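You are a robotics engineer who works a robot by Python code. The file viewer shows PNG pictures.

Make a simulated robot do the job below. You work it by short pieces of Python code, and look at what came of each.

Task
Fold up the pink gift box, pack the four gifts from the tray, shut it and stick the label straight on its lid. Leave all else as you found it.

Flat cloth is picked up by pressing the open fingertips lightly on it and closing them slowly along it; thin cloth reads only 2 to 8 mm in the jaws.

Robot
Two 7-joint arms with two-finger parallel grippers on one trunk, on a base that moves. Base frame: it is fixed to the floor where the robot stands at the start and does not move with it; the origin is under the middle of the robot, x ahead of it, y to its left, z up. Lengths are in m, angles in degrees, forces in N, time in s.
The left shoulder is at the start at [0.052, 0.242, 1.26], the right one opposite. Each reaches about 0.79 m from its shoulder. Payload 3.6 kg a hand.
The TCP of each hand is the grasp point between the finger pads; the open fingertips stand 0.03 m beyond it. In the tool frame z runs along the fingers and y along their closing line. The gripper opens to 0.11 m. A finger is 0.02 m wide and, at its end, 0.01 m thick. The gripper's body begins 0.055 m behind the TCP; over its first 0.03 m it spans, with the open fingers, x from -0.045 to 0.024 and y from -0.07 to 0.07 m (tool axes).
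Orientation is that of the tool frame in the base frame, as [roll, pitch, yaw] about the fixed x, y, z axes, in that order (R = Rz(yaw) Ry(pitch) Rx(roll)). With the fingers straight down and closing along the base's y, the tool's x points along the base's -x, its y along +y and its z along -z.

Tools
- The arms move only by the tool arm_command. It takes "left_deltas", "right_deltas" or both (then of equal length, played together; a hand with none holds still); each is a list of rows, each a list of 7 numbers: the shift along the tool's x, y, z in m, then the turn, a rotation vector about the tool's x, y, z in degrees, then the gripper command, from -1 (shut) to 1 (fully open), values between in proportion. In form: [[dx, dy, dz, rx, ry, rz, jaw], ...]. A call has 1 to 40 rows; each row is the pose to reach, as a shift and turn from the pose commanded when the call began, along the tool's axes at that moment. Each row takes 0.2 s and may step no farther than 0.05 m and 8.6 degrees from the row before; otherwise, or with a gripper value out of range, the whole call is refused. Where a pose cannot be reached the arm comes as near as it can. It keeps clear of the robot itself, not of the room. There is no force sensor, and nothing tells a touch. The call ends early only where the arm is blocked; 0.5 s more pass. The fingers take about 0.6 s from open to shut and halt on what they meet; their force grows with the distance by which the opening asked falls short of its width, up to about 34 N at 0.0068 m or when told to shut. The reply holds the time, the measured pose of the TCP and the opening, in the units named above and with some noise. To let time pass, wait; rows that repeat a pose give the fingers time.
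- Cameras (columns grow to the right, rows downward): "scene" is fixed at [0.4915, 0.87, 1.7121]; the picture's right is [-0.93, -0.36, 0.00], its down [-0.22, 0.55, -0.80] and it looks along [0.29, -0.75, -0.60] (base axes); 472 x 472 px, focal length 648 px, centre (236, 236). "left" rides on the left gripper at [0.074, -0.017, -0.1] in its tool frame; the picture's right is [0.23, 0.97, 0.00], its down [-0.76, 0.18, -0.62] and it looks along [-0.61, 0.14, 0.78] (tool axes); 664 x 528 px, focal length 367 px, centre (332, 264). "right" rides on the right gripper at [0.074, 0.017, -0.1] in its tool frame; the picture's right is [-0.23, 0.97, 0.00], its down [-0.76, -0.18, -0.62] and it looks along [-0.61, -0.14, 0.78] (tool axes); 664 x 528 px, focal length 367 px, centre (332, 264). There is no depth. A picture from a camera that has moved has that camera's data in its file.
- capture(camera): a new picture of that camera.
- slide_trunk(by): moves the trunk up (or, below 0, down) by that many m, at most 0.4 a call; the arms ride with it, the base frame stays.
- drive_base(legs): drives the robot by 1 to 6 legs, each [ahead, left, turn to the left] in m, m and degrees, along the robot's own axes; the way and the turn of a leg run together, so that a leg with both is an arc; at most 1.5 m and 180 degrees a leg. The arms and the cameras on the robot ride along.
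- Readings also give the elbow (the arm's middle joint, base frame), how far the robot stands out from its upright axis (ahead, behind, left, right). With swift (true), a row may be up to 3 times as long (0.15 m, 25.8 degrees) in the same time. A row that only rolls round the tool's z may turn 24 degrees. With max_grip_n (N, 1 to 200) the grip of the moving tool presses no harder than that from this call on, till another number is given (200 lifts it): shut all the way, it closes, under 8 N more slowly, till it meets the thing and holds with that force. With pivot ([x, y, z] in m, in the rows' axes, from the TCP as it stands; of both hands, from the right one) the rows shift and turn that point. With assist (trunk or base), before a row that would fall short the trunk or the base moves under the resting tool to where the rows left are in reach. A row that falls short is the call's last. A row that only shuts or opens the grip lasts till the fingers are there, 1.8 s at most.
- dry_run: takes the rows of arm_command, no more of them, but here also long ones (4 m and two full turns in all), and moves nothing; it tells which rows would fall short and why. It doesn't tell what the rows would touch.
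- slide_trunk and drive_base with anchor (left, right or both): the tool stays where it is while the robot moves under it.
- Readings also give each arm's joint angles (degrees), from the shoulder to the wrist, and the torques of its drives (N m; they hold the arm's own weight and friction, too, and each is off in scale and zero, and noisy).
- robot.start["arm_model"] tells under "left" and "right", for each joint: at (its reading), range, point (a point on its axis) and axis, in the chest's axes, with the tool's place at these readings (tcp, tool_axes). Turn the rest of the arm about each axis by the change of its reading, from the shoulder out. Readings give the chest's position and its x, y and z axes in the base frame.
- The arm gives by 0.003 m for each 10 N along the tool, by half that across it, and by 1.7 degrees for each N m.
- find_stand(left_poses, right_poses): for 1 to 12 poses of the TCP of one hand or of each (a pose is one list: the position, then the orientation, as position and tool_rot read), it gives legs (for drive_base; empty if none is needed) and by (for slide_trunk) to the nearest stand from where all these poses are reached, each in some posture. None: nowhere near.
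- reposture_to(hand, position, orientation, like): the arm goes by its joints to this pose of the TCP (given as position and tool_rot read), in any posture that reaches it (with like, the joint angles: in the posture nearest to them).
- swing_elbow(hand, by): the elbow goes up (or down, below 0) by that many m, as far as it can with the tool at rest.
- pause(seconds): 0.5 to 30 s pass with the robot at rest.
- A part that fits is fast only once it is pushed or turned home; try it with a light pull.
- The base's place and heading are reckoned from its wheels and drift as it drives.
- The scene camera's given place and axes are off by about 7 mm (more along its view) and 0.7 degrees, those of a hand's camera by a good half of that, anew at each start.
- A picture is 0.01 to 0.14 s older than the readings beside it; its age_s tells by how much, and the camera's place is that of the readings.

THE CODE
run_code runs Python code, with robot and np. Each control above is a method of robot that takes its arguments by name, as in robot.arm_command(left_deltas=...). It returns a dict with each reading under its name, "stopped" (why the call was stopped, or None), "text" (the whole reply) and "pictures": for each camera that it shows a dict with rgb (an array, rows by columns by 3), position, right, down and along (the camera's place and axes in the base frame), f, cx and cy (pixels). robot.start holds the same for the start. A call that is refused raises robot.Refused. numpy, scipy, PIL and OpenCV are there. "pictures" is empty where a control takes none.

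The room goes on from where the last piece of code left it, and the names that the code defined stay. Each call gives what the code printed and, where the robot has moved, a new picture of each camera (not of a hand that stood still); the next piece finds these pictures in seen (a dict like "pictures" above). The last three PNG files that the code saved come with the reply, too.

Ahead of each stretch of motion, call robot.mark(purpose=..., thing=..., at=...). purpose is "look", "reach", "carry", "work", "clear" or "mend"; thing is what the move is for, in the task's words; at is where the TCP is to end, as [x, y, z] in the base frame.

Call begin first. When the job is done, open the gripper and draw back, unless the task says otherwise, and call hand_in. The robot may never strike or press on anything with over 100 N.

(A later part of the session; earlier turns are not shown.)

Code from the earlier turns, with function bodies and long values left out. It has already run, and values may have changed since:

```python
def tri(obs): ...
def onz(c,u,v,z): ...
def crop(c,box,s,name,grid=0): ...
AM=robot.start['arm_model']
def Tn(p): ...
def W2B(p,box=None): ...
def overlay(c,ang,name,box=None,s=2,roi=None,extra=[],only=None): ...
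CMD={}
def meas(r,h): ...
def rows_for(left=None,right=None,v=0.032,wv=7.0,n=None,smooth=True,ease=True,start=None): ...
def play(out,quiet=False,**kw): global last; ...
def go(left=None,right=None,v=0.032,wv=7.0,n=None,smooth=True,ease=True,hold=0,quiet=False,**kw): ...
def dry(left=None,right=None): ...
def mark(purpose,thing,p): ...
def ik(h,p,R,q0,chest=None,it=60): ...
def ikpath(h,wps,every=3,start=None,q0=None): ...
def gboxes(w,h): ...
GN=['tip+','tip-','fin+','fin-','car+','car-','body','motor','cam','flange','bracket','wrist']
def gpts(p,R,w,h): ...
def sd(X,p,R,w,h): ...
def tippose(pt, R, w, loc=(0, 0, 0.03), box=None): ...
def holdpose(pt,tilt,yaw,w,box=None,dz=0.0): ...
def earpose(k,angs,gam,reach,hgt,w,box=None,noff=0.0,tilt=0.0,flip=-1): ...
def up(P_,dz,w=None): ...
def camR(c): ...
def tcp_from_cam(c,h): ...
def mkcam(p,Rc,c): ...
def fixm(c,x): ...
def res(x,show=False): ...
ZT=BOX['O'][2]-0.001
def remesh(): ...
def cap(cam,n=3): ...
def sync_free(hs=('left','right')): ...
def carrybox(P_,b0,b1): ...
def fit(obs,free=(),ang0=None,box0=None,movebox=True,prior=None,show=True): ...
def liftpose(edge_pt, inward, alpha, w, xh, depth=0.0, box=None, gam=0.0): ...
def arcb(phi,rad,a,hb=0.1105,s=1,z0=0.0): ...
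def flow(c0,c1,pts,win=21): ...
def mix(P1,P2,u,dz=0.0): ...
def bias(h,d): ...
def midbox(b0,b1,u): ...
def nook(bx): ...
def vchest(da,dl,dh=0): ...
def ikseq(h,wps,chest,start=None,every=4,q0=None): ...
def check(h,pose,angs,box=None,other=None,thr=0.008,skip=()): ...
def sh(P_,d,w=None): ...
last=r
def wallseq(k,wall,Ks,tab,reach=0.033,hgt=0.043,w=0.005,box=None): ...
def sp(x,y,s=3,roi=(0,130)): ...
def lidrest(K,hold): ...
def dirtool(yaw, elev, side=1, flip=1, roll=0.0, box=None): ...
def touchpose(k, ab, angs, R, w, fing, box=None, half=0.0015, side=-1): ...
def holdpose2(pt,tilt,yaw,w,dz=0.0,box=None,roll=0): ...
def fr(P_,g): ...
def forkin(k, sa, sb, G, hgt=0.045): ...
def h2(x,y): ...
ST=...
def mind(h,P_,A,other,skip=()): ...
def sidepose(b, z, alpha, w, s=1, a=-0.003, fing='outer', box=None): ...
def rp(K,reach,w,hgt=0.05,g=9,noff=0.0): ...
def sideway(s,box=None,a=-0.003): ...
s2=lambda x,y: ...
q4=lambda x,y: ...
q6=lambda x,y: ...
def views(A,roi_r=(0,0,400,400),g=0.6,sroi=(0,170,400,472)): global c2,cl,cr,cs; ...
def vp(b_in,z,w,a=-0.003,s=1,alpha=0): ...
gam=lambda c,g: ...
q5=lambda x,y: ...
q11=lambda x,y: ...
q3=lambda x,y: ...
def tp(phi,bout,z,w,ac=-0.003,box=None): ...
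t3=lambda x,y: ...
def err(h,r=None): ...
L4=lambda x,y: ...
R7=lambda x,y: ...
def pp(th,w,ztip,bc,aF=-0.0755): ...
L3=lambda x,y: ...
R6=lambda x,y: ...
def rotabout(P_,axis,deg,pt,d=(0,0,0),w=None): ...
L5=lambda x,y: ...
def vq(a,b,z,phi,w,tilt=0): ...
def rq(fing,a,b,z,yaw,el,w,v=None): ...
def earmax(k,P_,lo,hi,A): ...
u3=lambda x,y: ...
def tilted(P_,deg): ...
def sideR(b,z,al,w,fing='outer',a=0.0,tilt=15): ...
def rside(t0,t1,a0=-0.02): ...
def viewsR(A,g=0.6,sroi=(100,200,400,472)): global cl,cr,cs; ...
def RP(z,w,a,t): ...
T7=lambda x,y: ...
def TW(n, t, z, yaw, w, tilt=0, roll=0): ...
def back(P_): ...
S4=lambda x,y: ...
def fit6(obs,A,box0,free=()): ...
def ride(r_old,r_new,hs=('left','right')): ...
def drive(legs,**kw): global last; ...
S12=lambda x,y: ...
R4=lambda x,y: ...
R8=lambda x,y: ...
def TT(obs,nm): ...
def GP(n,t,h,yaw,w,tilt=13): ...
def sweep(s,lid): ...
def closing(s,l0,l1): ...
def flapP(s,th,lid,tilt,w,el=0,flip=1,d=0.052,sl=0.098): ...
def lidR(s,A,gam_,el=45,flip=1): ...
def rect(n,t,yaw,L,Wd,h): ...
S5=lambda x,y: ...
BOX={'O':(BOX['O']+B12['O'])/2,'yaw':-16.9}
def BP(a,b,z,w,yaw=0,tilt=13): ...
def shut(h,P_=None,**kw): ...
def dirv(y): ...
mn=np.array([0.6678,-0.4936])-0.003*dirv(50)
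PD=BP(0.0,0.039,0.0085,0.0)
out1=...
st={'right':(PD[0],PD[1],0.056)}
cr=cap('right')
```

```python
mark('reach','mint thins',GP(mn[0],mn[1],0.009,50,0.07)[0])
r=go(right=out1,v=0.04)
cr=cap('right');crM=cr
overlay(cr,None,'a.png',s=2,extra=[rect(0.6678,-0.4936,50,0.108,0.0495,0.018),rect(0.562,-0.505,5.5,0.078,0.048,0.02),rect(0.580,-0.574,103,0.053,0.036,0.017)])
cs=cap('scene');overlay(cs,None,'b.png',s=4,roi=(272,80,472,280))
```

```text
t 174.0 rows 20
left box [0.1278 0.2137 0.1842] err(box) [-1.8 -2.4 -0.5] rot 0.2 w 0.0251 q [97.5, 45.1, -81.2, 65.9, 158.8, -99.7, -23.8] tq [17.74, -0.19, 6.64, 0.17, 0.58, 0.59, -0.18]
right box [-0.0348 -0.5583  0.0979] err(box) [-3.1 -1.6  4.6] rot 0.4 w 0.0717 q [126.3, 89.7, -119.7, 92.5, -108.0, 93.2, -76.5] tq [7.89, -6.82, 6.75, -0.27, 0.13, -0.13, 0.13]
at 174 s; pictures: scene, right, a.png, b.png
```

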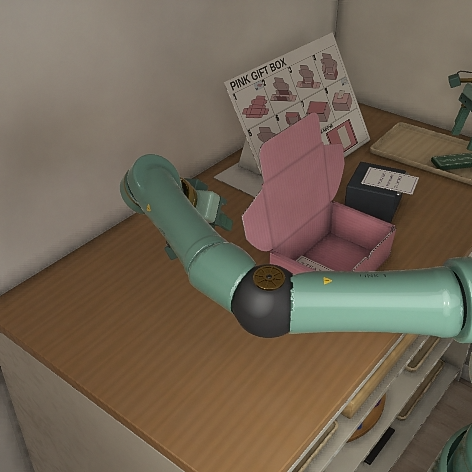

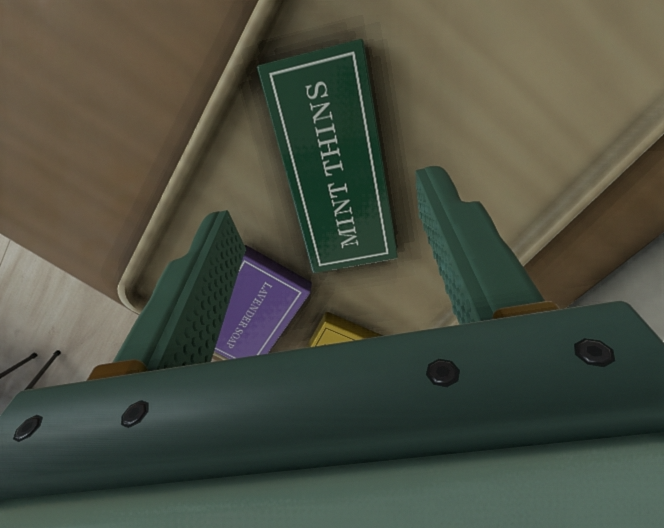

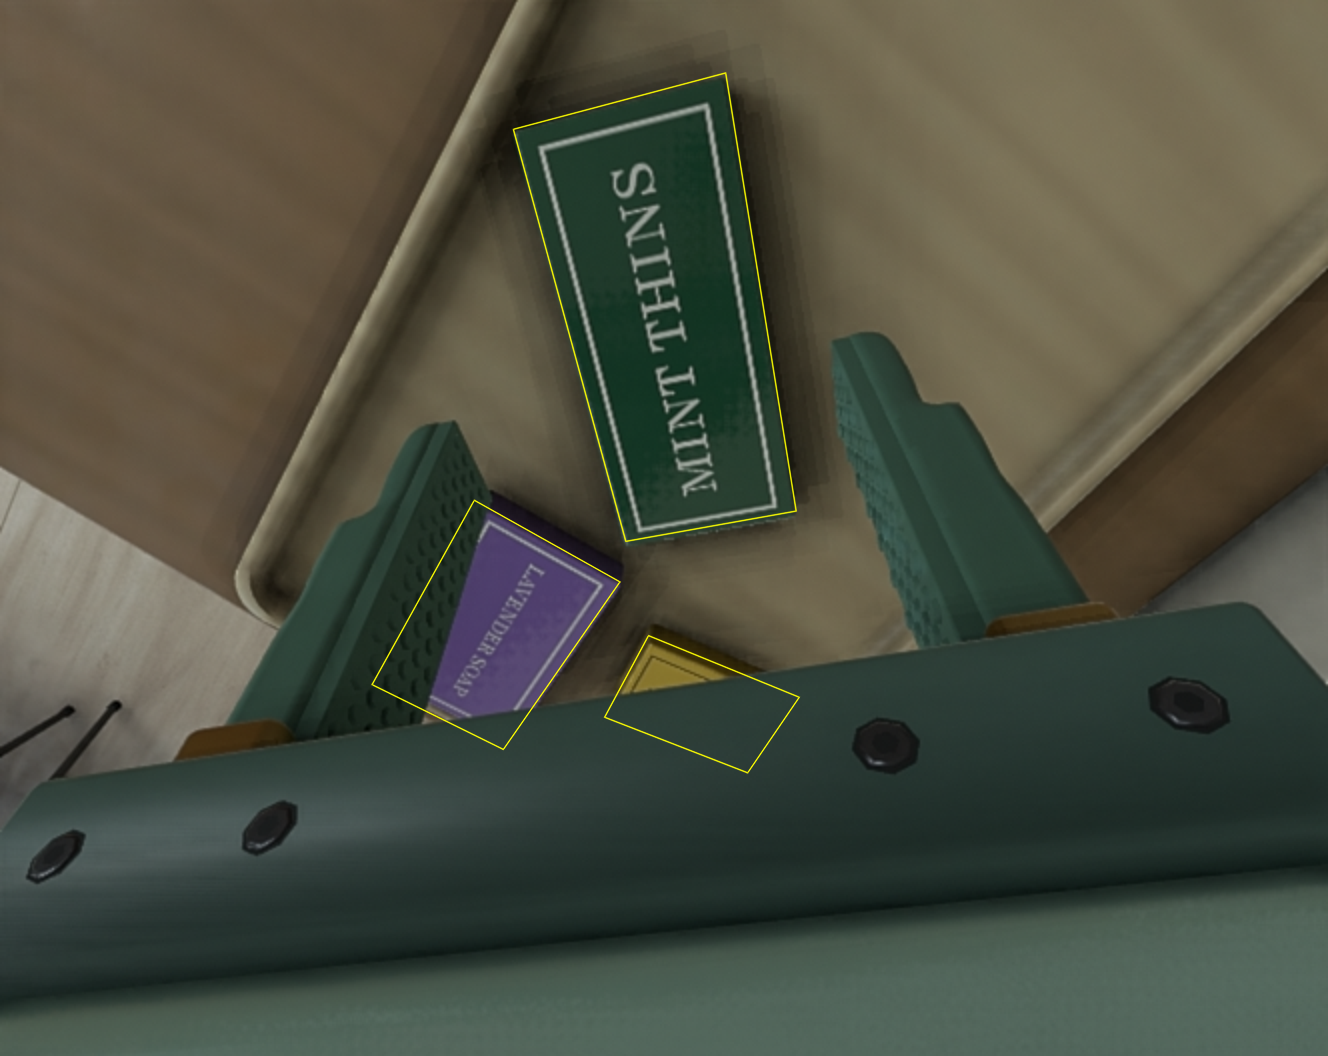

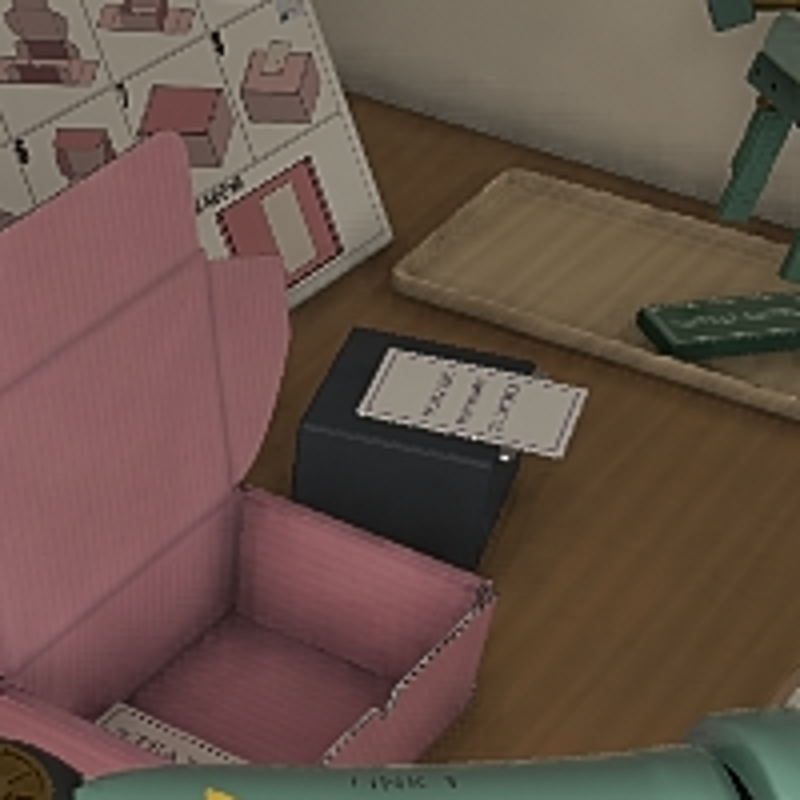

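```python
PG=GP(mn[0]+0.0025,mn[1]+0.0015,0.0065,50,0.068)
r=go(right=[GP(mn[0]+0.0025,mn[1]+0.0015,0.022,50,0.068),PG+(0.015,)])
p,R,w=meas(r,'right');tip=Tn(p+R@np.array([0,0,0.03]));print(tip[:2],tip[2]-ZT)
cr=cap('right');overlay(cr,None,'a.png',s=2,extra=[rect(0.6678,-0.4936,50,0.108,0.0495,0.018)])
```

```text
t 175.4 rows 4
left box [0.1279 0.2138 0.1841] err(box) [-1.8 -2.3 -0.6] rot 0.2 w 0.0251 q [97.5, 45.1, -81.2, 65.9, 158.8, -99.7, -23.8] tq [17.69, 0.18, 6.21, 0.19, 0.61, 0.61, -0.17]
right box [-0.0296 -0.5565  0.0366] err(box) [-0.4 -1.2  1.8] rot 0.4 w 0.0699 q [118.0, 86.7, -123.3, 90.0, -100.6, 78.5, -73.1] tq [8.47, -5.21, 6.56, -0.46, 0.13, -0.05, 0.12]
[ 0.6679 -0.4954] 0.008404213276628436
at 175 s; pictures: scene, right, a.png
```

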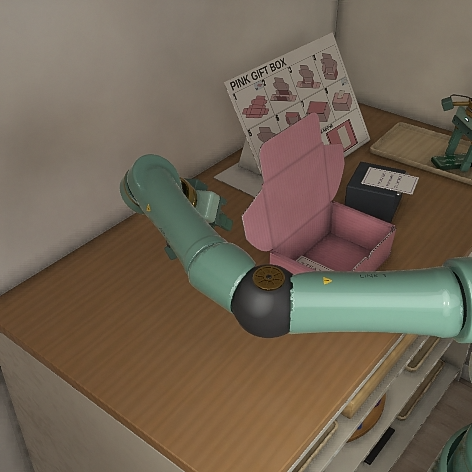

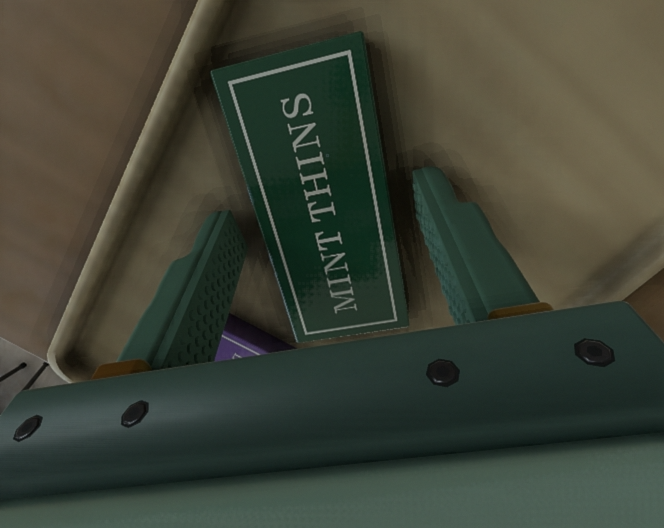

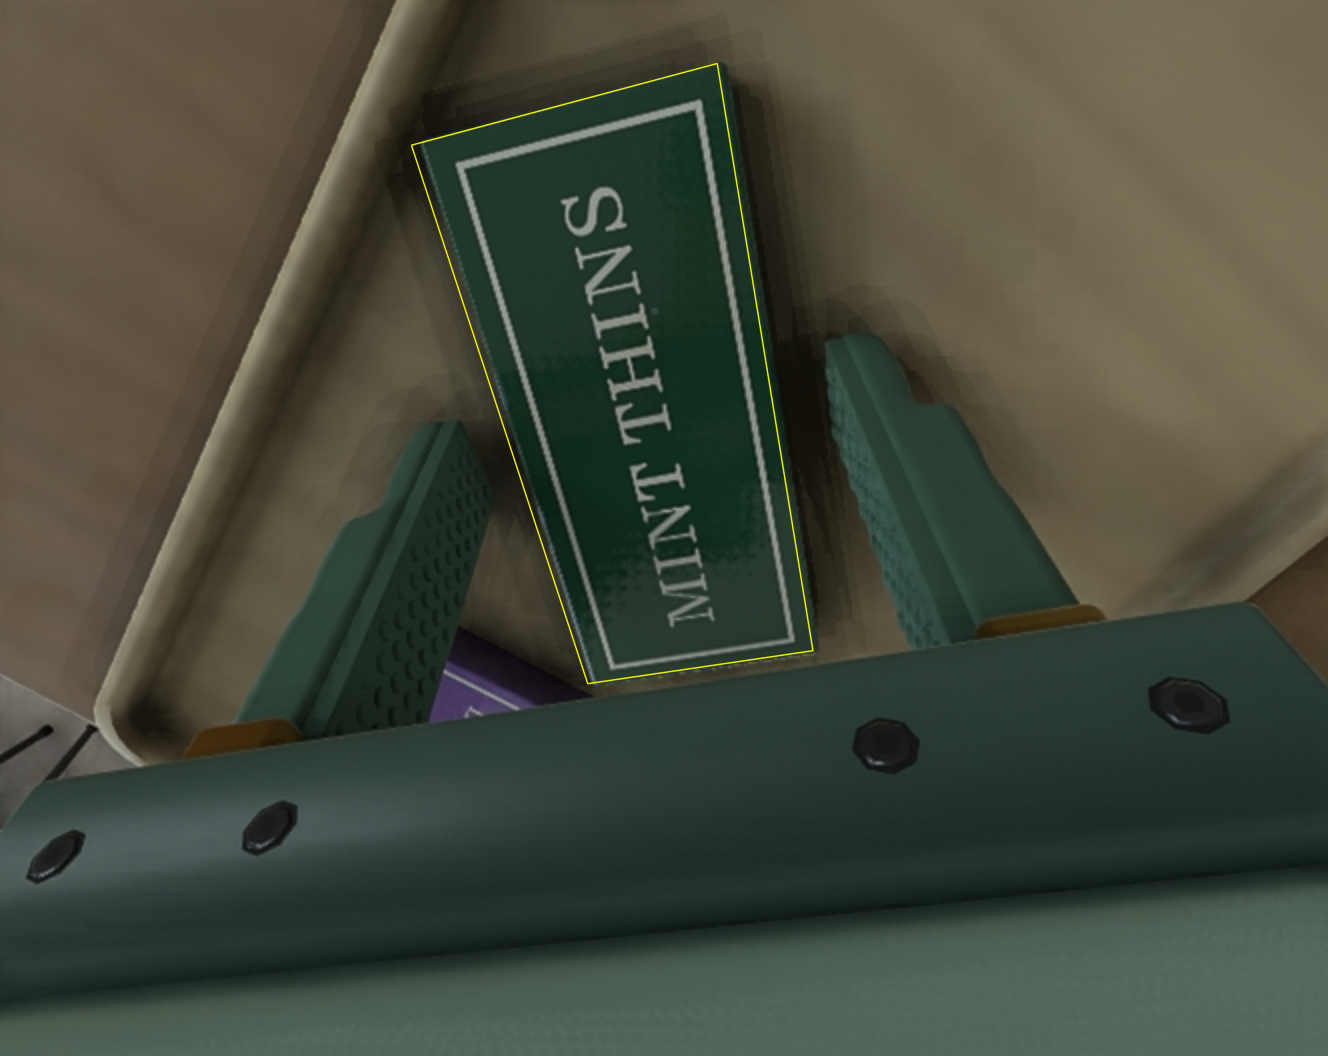

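```python
r=shut('right',max_grip_n=15);print(r['right_opening'])
assert 0.044<r['right_opening']<0.054
PD=BP(0.001,-0.0285,0.005,0.0)
mark('carry','mint thins',PD[0])
wp=[GP(mn[0]+0.0025,mn[1]+0.0015,0.04,50,0)+(0.025,),GP(mn[0]+0.003,mn[1]+0.02,0.10,48,0),GP(0.675,-0.36,0.125,33,0),GP(0.682,-0.19,0.13,6,0),BP(-0.002,-0.07,0.125,0),BP(0.0,-0.031,0.108,0),BP(0.001,-0.0285,0.088,0)+(0.02,)]
for p in rows_for(right=wp)['right'][-8:]: print(Tn(p[0]).round(3),check('right',(p[0],p[1],0.05),ST,thr=0.012))
r=go(right=wp,v=0.038)
cr=cap('right');overlay(cr,ST,'a.png',s=2)
```

```text
0.0493
[ 0.678 -0.139  1.02 ] 
[ 0.679 -0.108  1.019] 
[ 0.681 -0.077  1.019] 
[ 0.682 -0.046  1.018] 
[ 0.684 -0.016  1.016] 
[0.685 0.017 1.006] 
[0.686 0.027 0.99 ] 
[0.687 0.027 0.979] 
t 181.8 rows 19
left box [0.128  0.2144 0.1836] err(box) [-1.6 -1.7 -1.1] rot 0.3 w 0.0251 q [97.6, 45.3, -80.6, 66.3, 158.7, -100.0, -23.2] tq [17.95, 0.11, 6.59, 0.18, 0.59, 0.62, -0.2]
right box [-0.0071 -0.0291  0.1212] err(box) [-1.4 -0.7  3.9] rot 0.5 w 0.0493 q [112.4, 14.4, -101.2, 107.0, -122.5, 94.6, 64.3] tq [15.61, 0.36, 6.53, -1.53, -0.18, -0.07, 0.1]
at 182 s; pictures: scene, right, a.png
```

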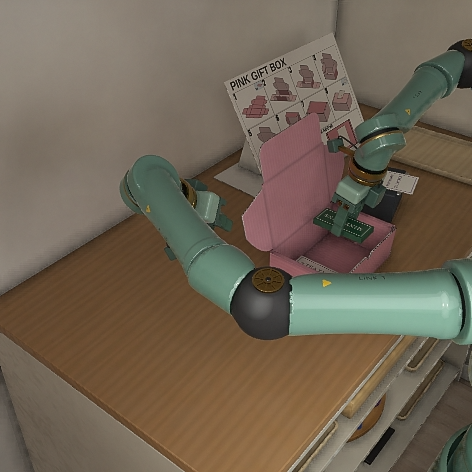

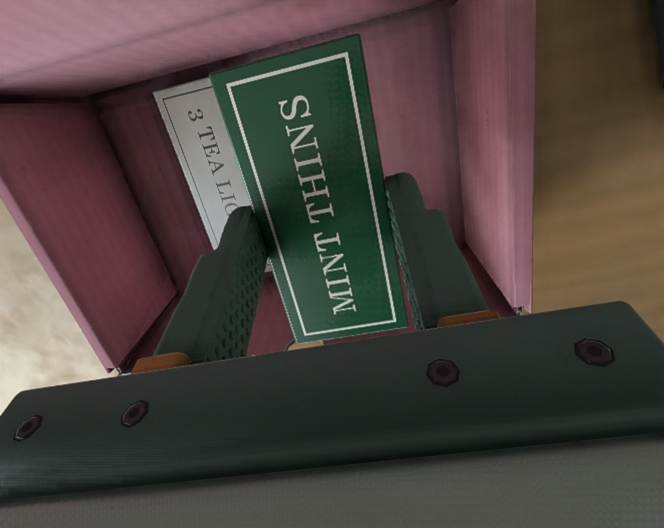

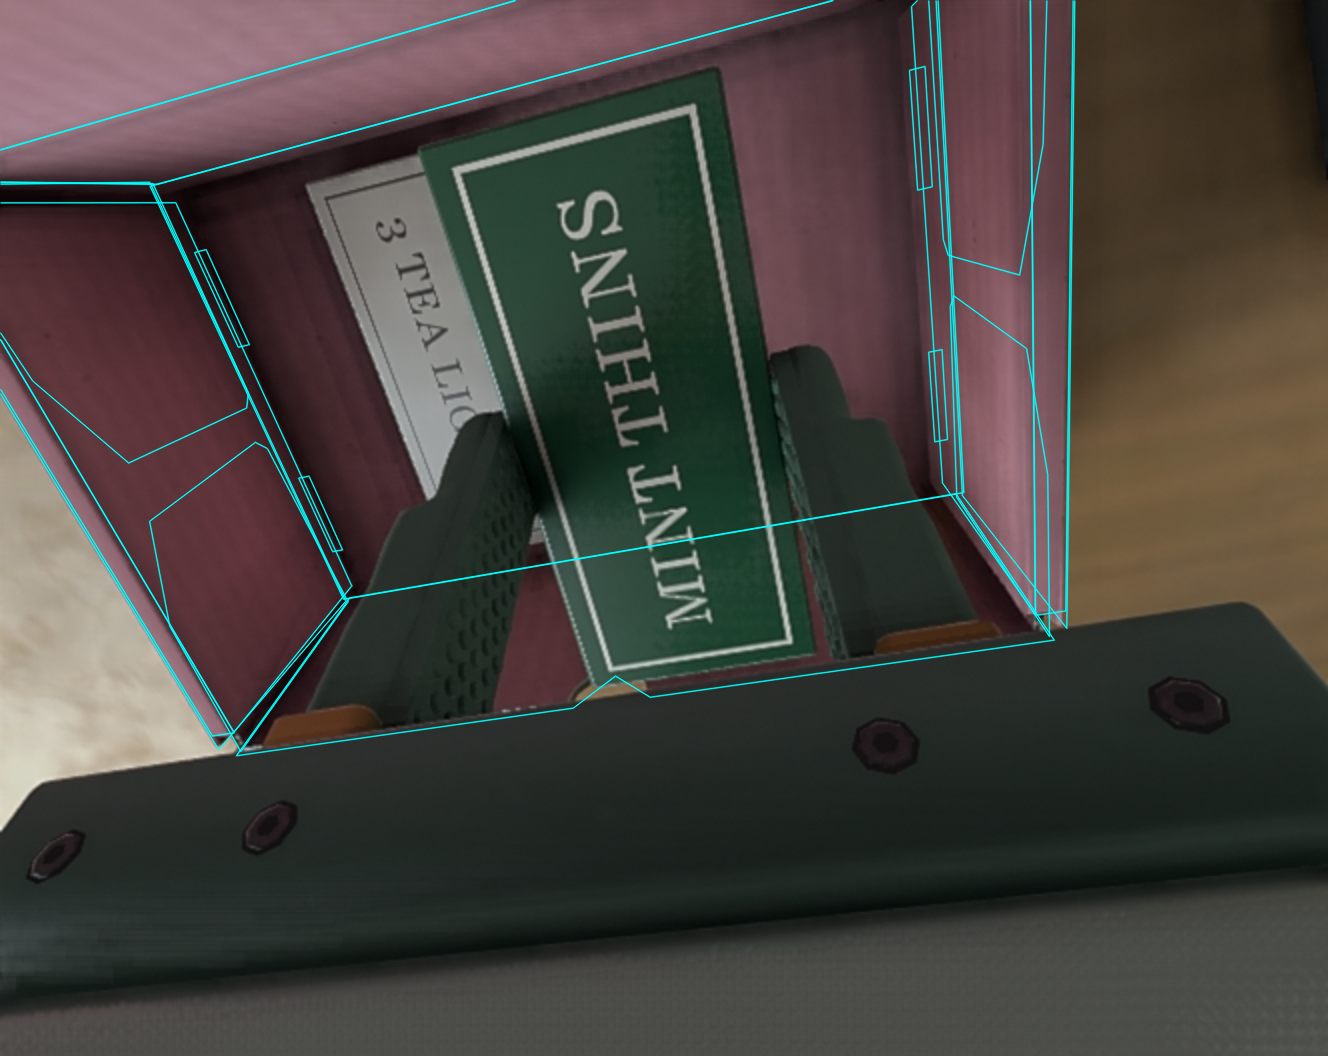

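```python
ztop=BOX['O'][2]+0.092+0.0096
for uv in [(418,150),(718,68),(815,655),(595,685)]:
    print(W2B(onz(cr,uv[0]/2,uv[1]/2,ztop)).round(4))
print(W2B(onz(cr,305/2,185/2,BOX['O'][2]+0.020)))
print(AM['right']['range'])
for z in (0.012,0.007):
    print(z,check('right',BP(0.001,-0.0285,z,0.06),ST,thr=0.012))
mt=np.array([0.580,-0.574])
out2=[BP(0.001,-0.0285,0.05,0.06),BP(0.0,-0.034,0.112,0.06),BP(-0.004,-0.10,0.128,0.06),GP(0.675,-0.19,0.13,10,0.06,11),GP(0.645,-0.38,0.125,55,0.06,6),GP(mt[0]+0.005,mt[1]+0.03,0.10,98,0.058,0),GP(mt[0],mt[1]+0.002,0.06,103,0.058,0)]
st={'right':(PD[0],PD[1],0.06)}
q=ikpath('right',out2+[GP(mt[0],mt[1],0.008,103,0.058,0)],start=st)
for p in rows_for(right=out2,start=st)['right'][:12]:
    print(Tn(p[0]).round(3),check('right',p,ST,other=CMD['left'],thr=0.012))
```

```text
[ 0.0532 -0.0043  0.1016]
[ 0.0535 -0.053   0.1016]
[-0.0548 -0.0534  0.1016]
[-0.0543 -0.0052  0.1016]
[0.0606 0.0571 0.02  ]
[[-66.0, 170.0], [-23.0, 147.0], [-147.0, 147.0], [2.0, 144.0], [-164.0, 164.0], [-164.0, 164.0], [-172.0, 172.0]]
0.012 tip+/base 10, tip-/base 10, tip+/table 11, tip-/table 11
0.007 tip+/base 5, tip-/base 5, body/rR 9, body/iR 9, tip+/table 6, tip-/table 6
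0 [ 105.   13. -106.  105. -129.   89.   69.] e0.000 elbow [ 0.62 -0.25  1.18] wrist [0.64 0.03 1.1 ]
3 [ 115.   15. -101.  107. -119.   96.   62.] e0.000 elbow [ 0.61 -0.26  1.24] wrist [0.64 0.02 1.19]
6 [ 119.   34. -103.  119. -118.   95.   54.] e0.000 elbow [ 0.57 -0.36  1.24] wrist [ 0.64 -0.08  1.21]
9 [ 123.   52. -107.  125. -116.   94.   35.] e0.000 elbow [ 0.51 -0.44  1.23] wrist [ 0.63 -0.18  1.21]
12 [ 127.   69. -112.  124. -113.   96.   -2.] e0.000 elbow [ 0.44 -0.49  1.21] wrist [ 0.63 -0.28  1.21]
15 [ 131.   81. -115.  117. -115.  104.  -45.] e0.000 elbow [ 0.38 -0.51  1.19] wrist [ 0.63 -0.37  1.21]
18 [ 132.   90. -114.  110. -123.  115.  -86.] e0.000 elbow [ 0.34 -0.52  1.16] wrist [ 0.62 -0.45  1.2 ]
21 [ 128.   97. -110.  103. -132.  122. -124.] e0.000 elbow [ 0.31 -0.52  1.15] wrist [ 0.59 -0.52  1.19]
24 [ 122.   99. -113.   94. -129.  109. -142.] e0.000 elbow [ 0.3  -0.52  1.14] wrist [ 0.58 -0.57  1.14]
26 [ 119.   98. -119.   92. -122.   96. -137.] e0.000 elbow [ 0.3  -0.52  1.14] wrist [ 0.58 -0.57  1.09]
[0.687 0.027 0.913] 
[0.687 0.027 0.944] 
[0.686 0.025 0.98 ] 
[0.686 0.021 1.004] 
[ 0.684 -0.004  1.014] 
[ 0.682 -0.041  1.019] 
[ 0.68  -0.072  1.02 ] 
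[ 0.677 -0.103  1.02 ] 
[ 0.675 -0.134  1.02 ] 
[ 0.672 -0.165  1.02 ] 
[ 0.669 -0.195  1.02 ] 
[ 0.666 -0.225  1.02 ]
at 182 s; pictures: none, as the robot has not moved
```

```python
PD=BP(0.002,-0.0295,0.0045,0.0)
r=go(right=[BP(0.002,-0.0295,0.055,0.0),BP(0.002,-0.0295,0.02,0.0)+(0.028,),PD+(0.015,)])
mark('clear','mint thins',PD[0])
r=play({'right':[(PD[0],PD[1],0.061)]})
cr=cap('right');overlay(cr,ST,'a.png',s=2)
```

```text
t 183.2 rows 5
left box [0.128  0.2145 0.1837] err(box) [-1.6 -1.7 -1. ] rot 0.3 w 0.0251 q [97.6, 45.3, -80.6, 66.3, 158.7, -100.0, -23.2] tq [17.53, -0.02, 6.57, 0.16, 0.62, 0.61, -0.2]
right box [-0.0065 -0.0298  0.0369] err(box) [-1.8 -0.3  3.1] rot 0.5 w 0.0493 q [103.2, 13.3, -106.9, 105.3, -130.8, 88.2, 69.3] tq [15.16, -0.1, 6.48, -0.35, -0.22, -0.08, 0.12]
t 183.8 rows 1
left box [0.1279 0.2143 0.1836] err(box) [-1.7 -1.8 -1.1] rot 0.3 w 0.0251 q [97.6, 45.3, -80.6, 66.3, 158.7, -100.0, -23.2] tq [17.48, -0.06, 6.58, 0.2, 0.58, 0.61, -0.17]
right box [-0.0063 -0.031   0.0377] err(box) [-1.6 -1.6  3.9] rot 0.3 w 0.0613 q [103.2, 13.1, -106.8, 105.1, -130.7, 88.4, 69.7] tq [15.21, -1.01, 6.23, -0.61, -0.17, -0.09, 0.09]
at 184 s; pictures: scene, right, a.png
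```

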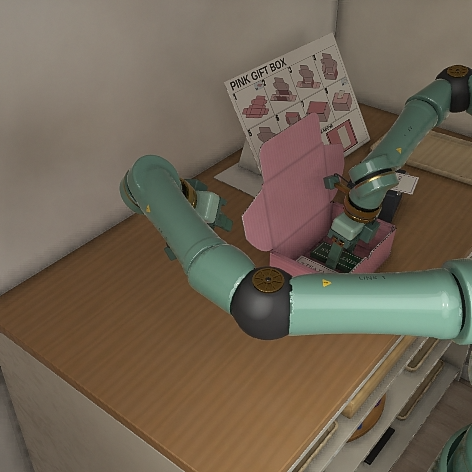

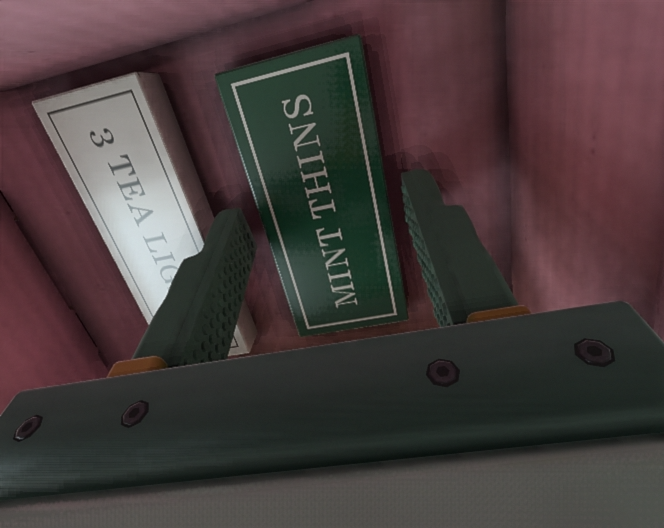

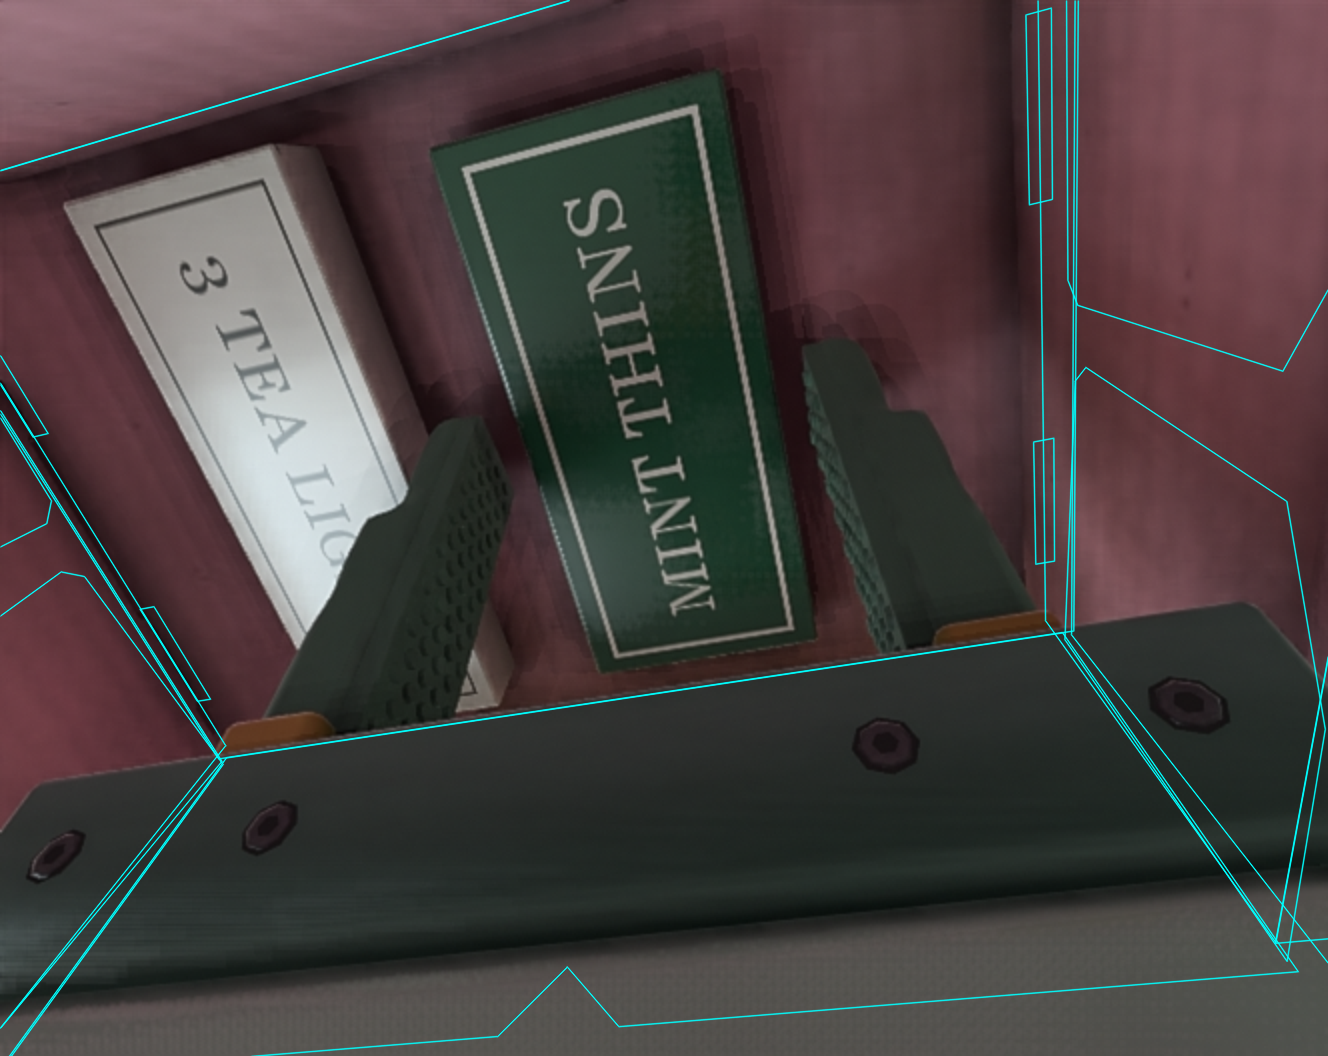

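```python
mark('reach','matches',GP(mt[0],mt[1],0.009,103,0.058,0)[0])
out2[0]=BP(0.002,-0.0295,0.05,0.061)
out2=[(p[0],p[1],0.061) for p in out2]
r=go(right=out2,v=0.04,wv=7.5)
cr=cap('right');crMa=cr
overlay(cr,None,'a.png',s=2,extra=[rect(0.562,-0.505,5.5,0.078,0.048,0.02),rect(0.580,-0.574,103,0.053,0.036,0.017)])
```

```text
t 189.0 rows 23
left box [0.1278 0.2141 0.1834] err(box) [-1.8 -2.  -1.3] rot 0.3 w 0.0251 q [97.3, 45.2, -80.7, 66.1, 158.6, -99.9, -23.5] tq [18.3, 0.24, 6.3, 0.63, 0.56, 0.58, -0.13]
right box [-0.115  -0.6321  0.0895] err(box) [-1.6 -4.6  0.5] rot 0.3 w 0.0613 q [129.7, 99.8, -117.8, 93.2, -131.3, 112.5, -145.3] tq [4.95, -7.99, 6.64, 0.38, -0.02, 0.09, 0.15]
at 189 s; pictures: scene, right, a.png
```

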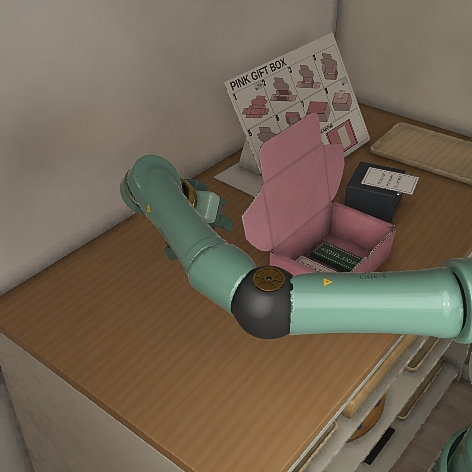

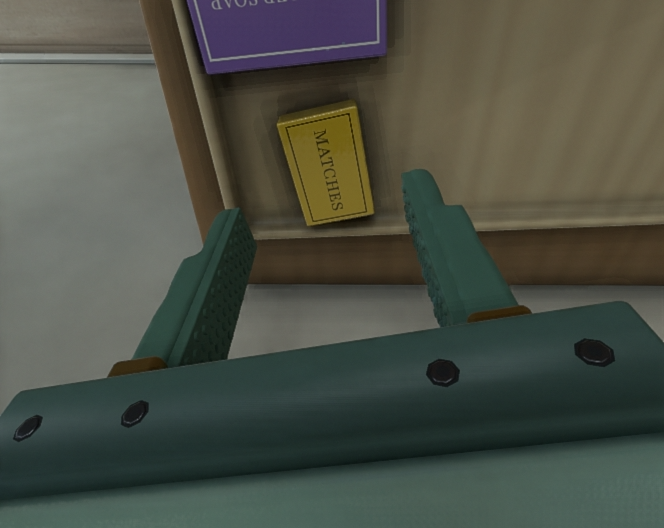

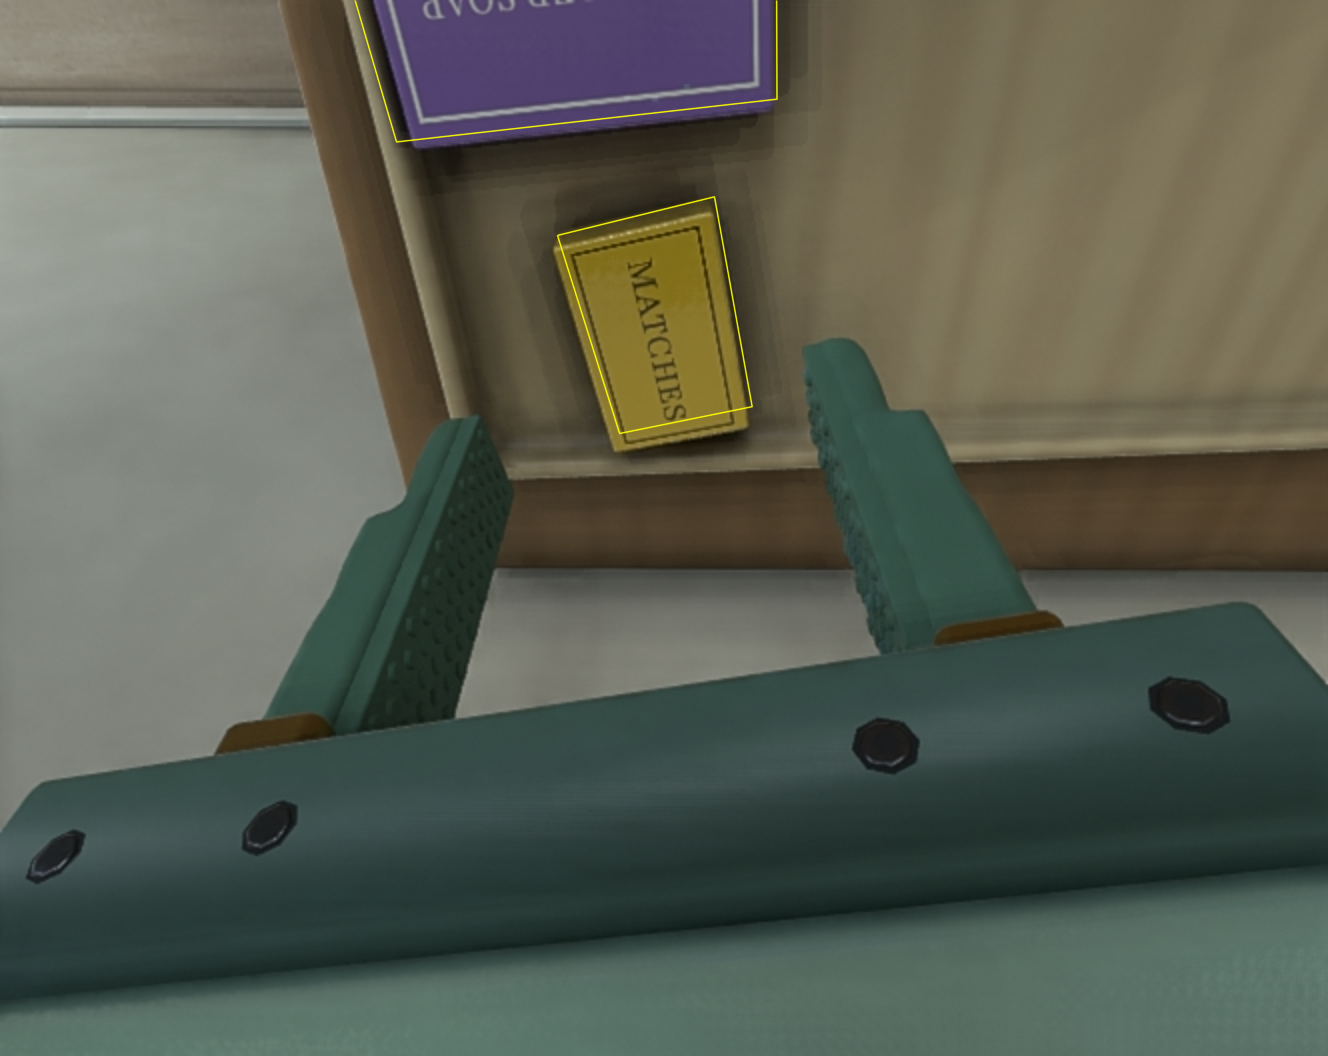

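```python
def TH(p): q=Tn(p);return np.array([q[0],q[1],q[2]-ZT]).round(4)
crop(crM,(200,225,400,385),6,'a.png',10);crop(crMa,(190,0,410,240),5,'b.png',10)
for h in (0.017,0.02):
  print(h)
  for uv in [(555,248),(712,210),(747,428),(617,452),(415,148),(772,108)]:
    print(TH(onz(crMa,uv[0]/2,uv[1]/2,ZT+h)))
```

```text
0.017
[ 0.5557 -0.555   0.017 ]
[ 0.5911 -0.5469  0.017 ]
[ 0.6026 -0.6022  0.017 ]
[ 0.5675 -0.6097  0.017 ]
[ 0.5281 -0.5343  0.017 ]
[ 0.6026 -0.5271  0.017 ]
0.02
[ 0.5561 -0.5541  0.02  ]
[ 0.591  -0.5461  0.02  ]
[ 0.6022 -0.6004  0.02  ]
[ 0.5677 -0.6078  0.02  ]
[ 0.5291 -0.5338  0.02  ]
[ 0.6023 -0.5267  0.02  ]
at 189 s; pictures: a.png, b.png
```

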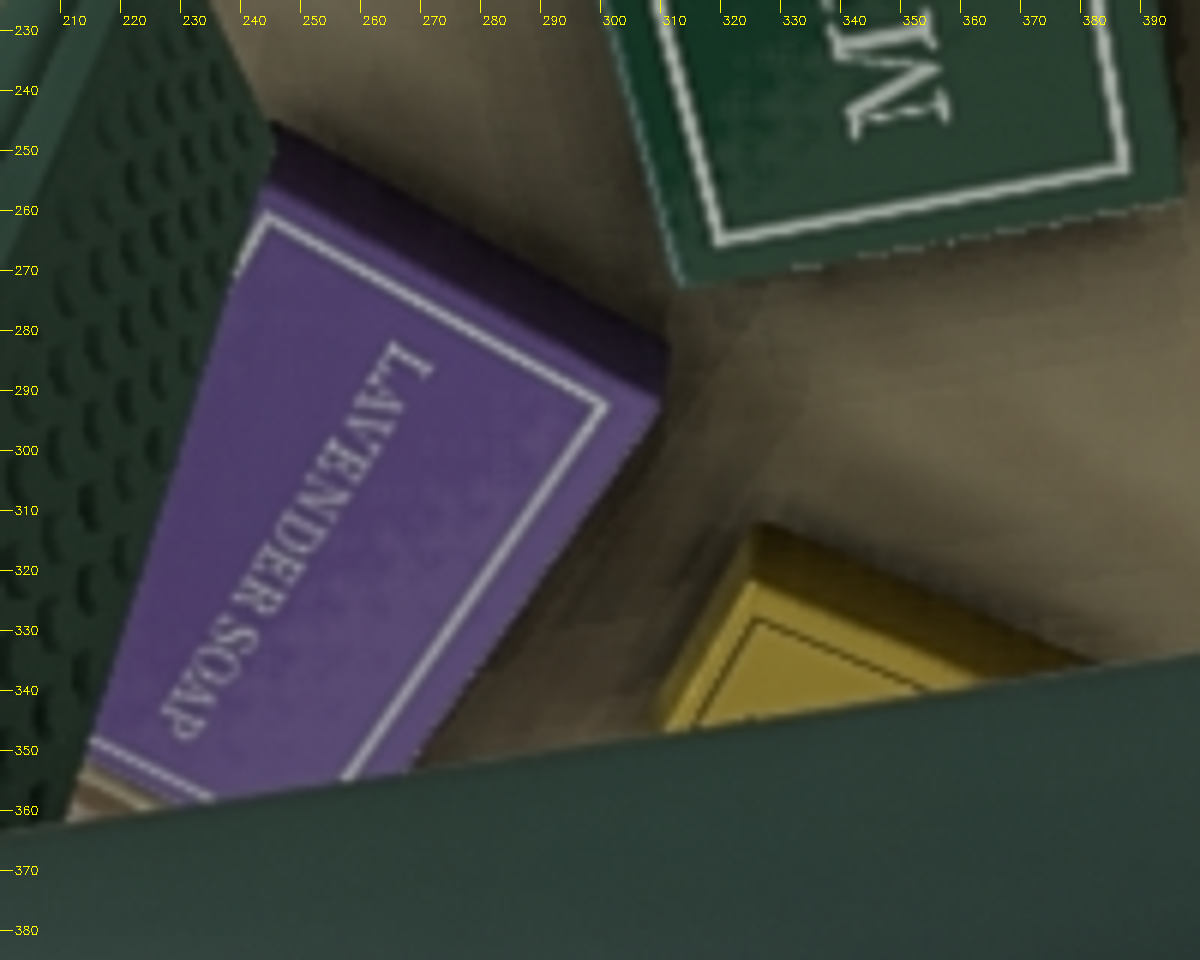

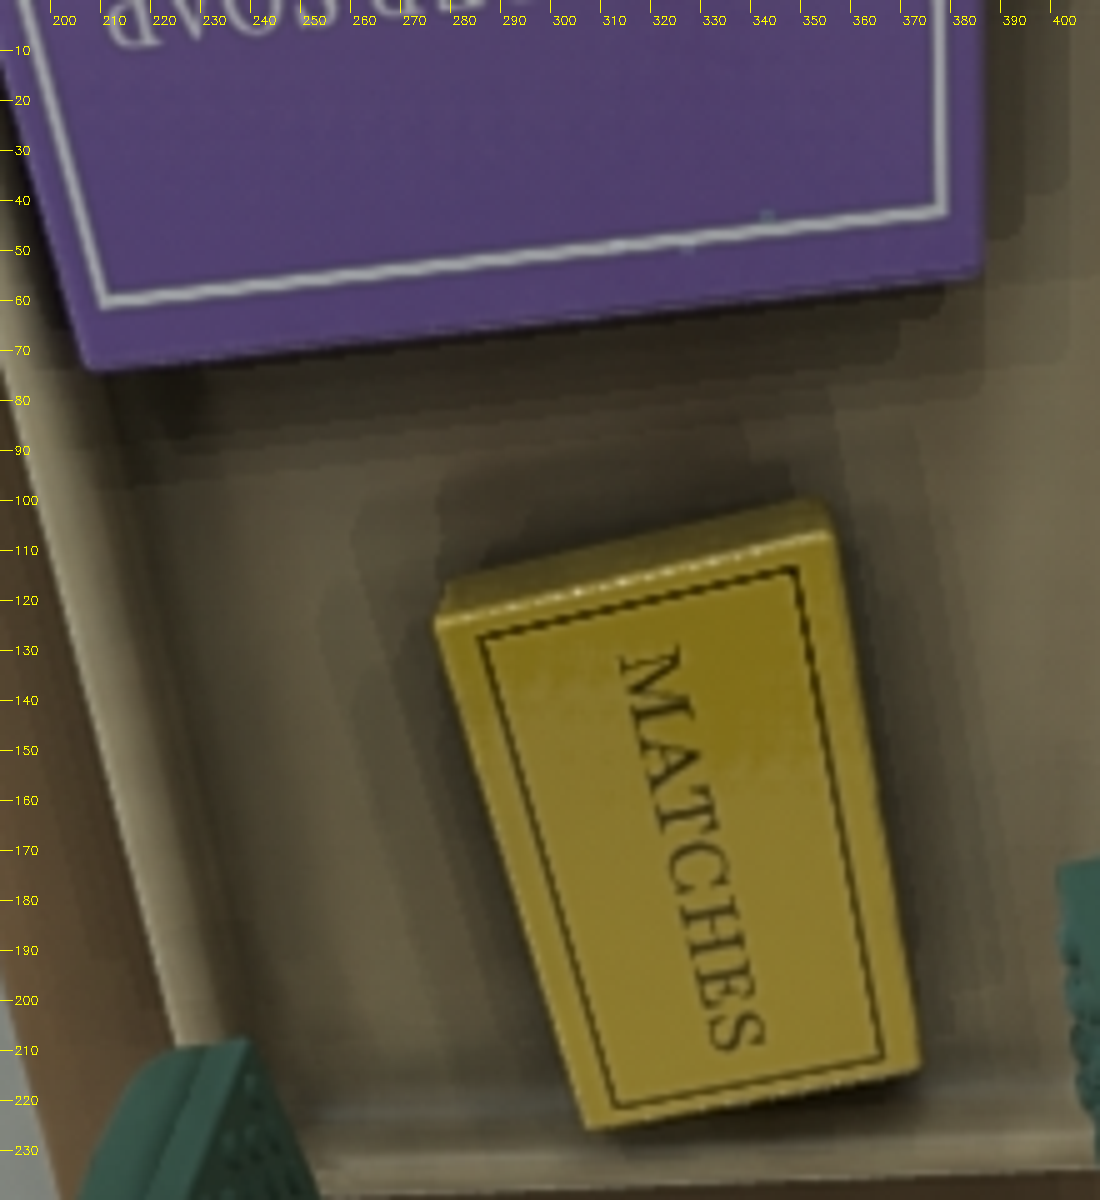

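```python
for nm,a,b in [('match',(326,328.5),(349,113.5)),('match top',(325,322),(356,106)),('match bot',(327,312),(353,99.5)),('soap',(300.5,292.5),(378,42))]:
    x,e=tri([(crM,*a),(crMa,*b)]);print(nm,TH(x),e)
for uv in [(244.5,261),(300.5,292.5),(310,292)]: print(TH(onz(crM,*uv,ZT+0.021)))
for uv in [(210.5,60.5),(378,42)]: print(TH(onz(crMa,*uv,ZT+0.021)))
print('rim',[TH(onz(crMa,u,v,ZT+0.014)) for u,v in [(215,150),(232,205),(300,232),(400,227)]])
print(last['right_elbow'],Tn(np.array(last['right_elbow'])))
```

```text
match [ 0.5879 -0.549   0.0204] [0.0005, 0.0005]
match top [ 0.5909 -0.546   0.0196] [0.0006, 0.0006]
match bot [ 0.5902 -0.5468  0.0065] [0.0004, 0.0004]
soap [ 0.5987 -0.522   0.0198] [0.0006, 0.0006]
[ 0.5959 -0.4842  0.021 ]
[ 0.5993 -0.5212  0.021 ]
[ 0.6031 -0.5253  0.021 ]
[ 0.5316 -0.5287  0.021 ]
[ 0.5986 -0.5224  0.021 ]
rim [array([ 0.5237, -0.5682,  0.014 ]), array([ 0.5268, -0.5983,  0.014 ]), array([ 0.5622, -0.6156,  0.014 ]), array([ 0.6183, -0.6123,  0.014 ])]
[0.1292, -0.5857, 1.1358] [ 0.2948 -0.5223  1.1358]
at 189 s; pictures: none, as the robot has not moved
```

```python
mt=np.array([0.5793,-0.577])
PG=GP(mt[0]+0.0012,mt[1]+0.004,0.009,102,0.055,0)
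r=go(right=[GP(mt[0]+0.0012,mt[1]+0.004,0.024,102,0.055,0),PG+(0.015,)])
p,R,w=meas(r,'right');tipM=TH(p+R@np.array([0,0,0.03]));print(tipM)
assert abs(tipM[0]-mt[0])<0.004 and tipM[2]<0.0135
r=shut('right',max_grip_n=12);print(r['right_opening'])
cr=cap('right');overlay(cr,None,'a.png',s=2,extra=[rect(mt[0],mt[1],102,0.0553,0.0355,0.02)])
```

```text
t 190.3 rows 4
left box [0.1278 0.2142 0.1838] err(box) [-1.9 -1.9 -0.9] rot 0.2 w 0.0251 q [97.3, 45.2, -80.7, 66.1, 158.6, -99.9, -23.5] tq [17.39, 0.32, 6.49, 0.26, 0.56, 0.59, -0.15]
right box [-0.1132 -0.6322  0.039 ] err(box) [-0.3 -3.7  1. ] rot 0.4 w 0.0552 q [127.3, 98.6, -125.3, 91.6, -124.0, 98.4, -137.5] tq [5.55, -8.34, 6.26, -0.32, 0.14, -0.05, 0.14]
[ 0.5804 -0.5765  0.01  ]
0.0365
at 192 s; pictures: scene, right, a.png
```

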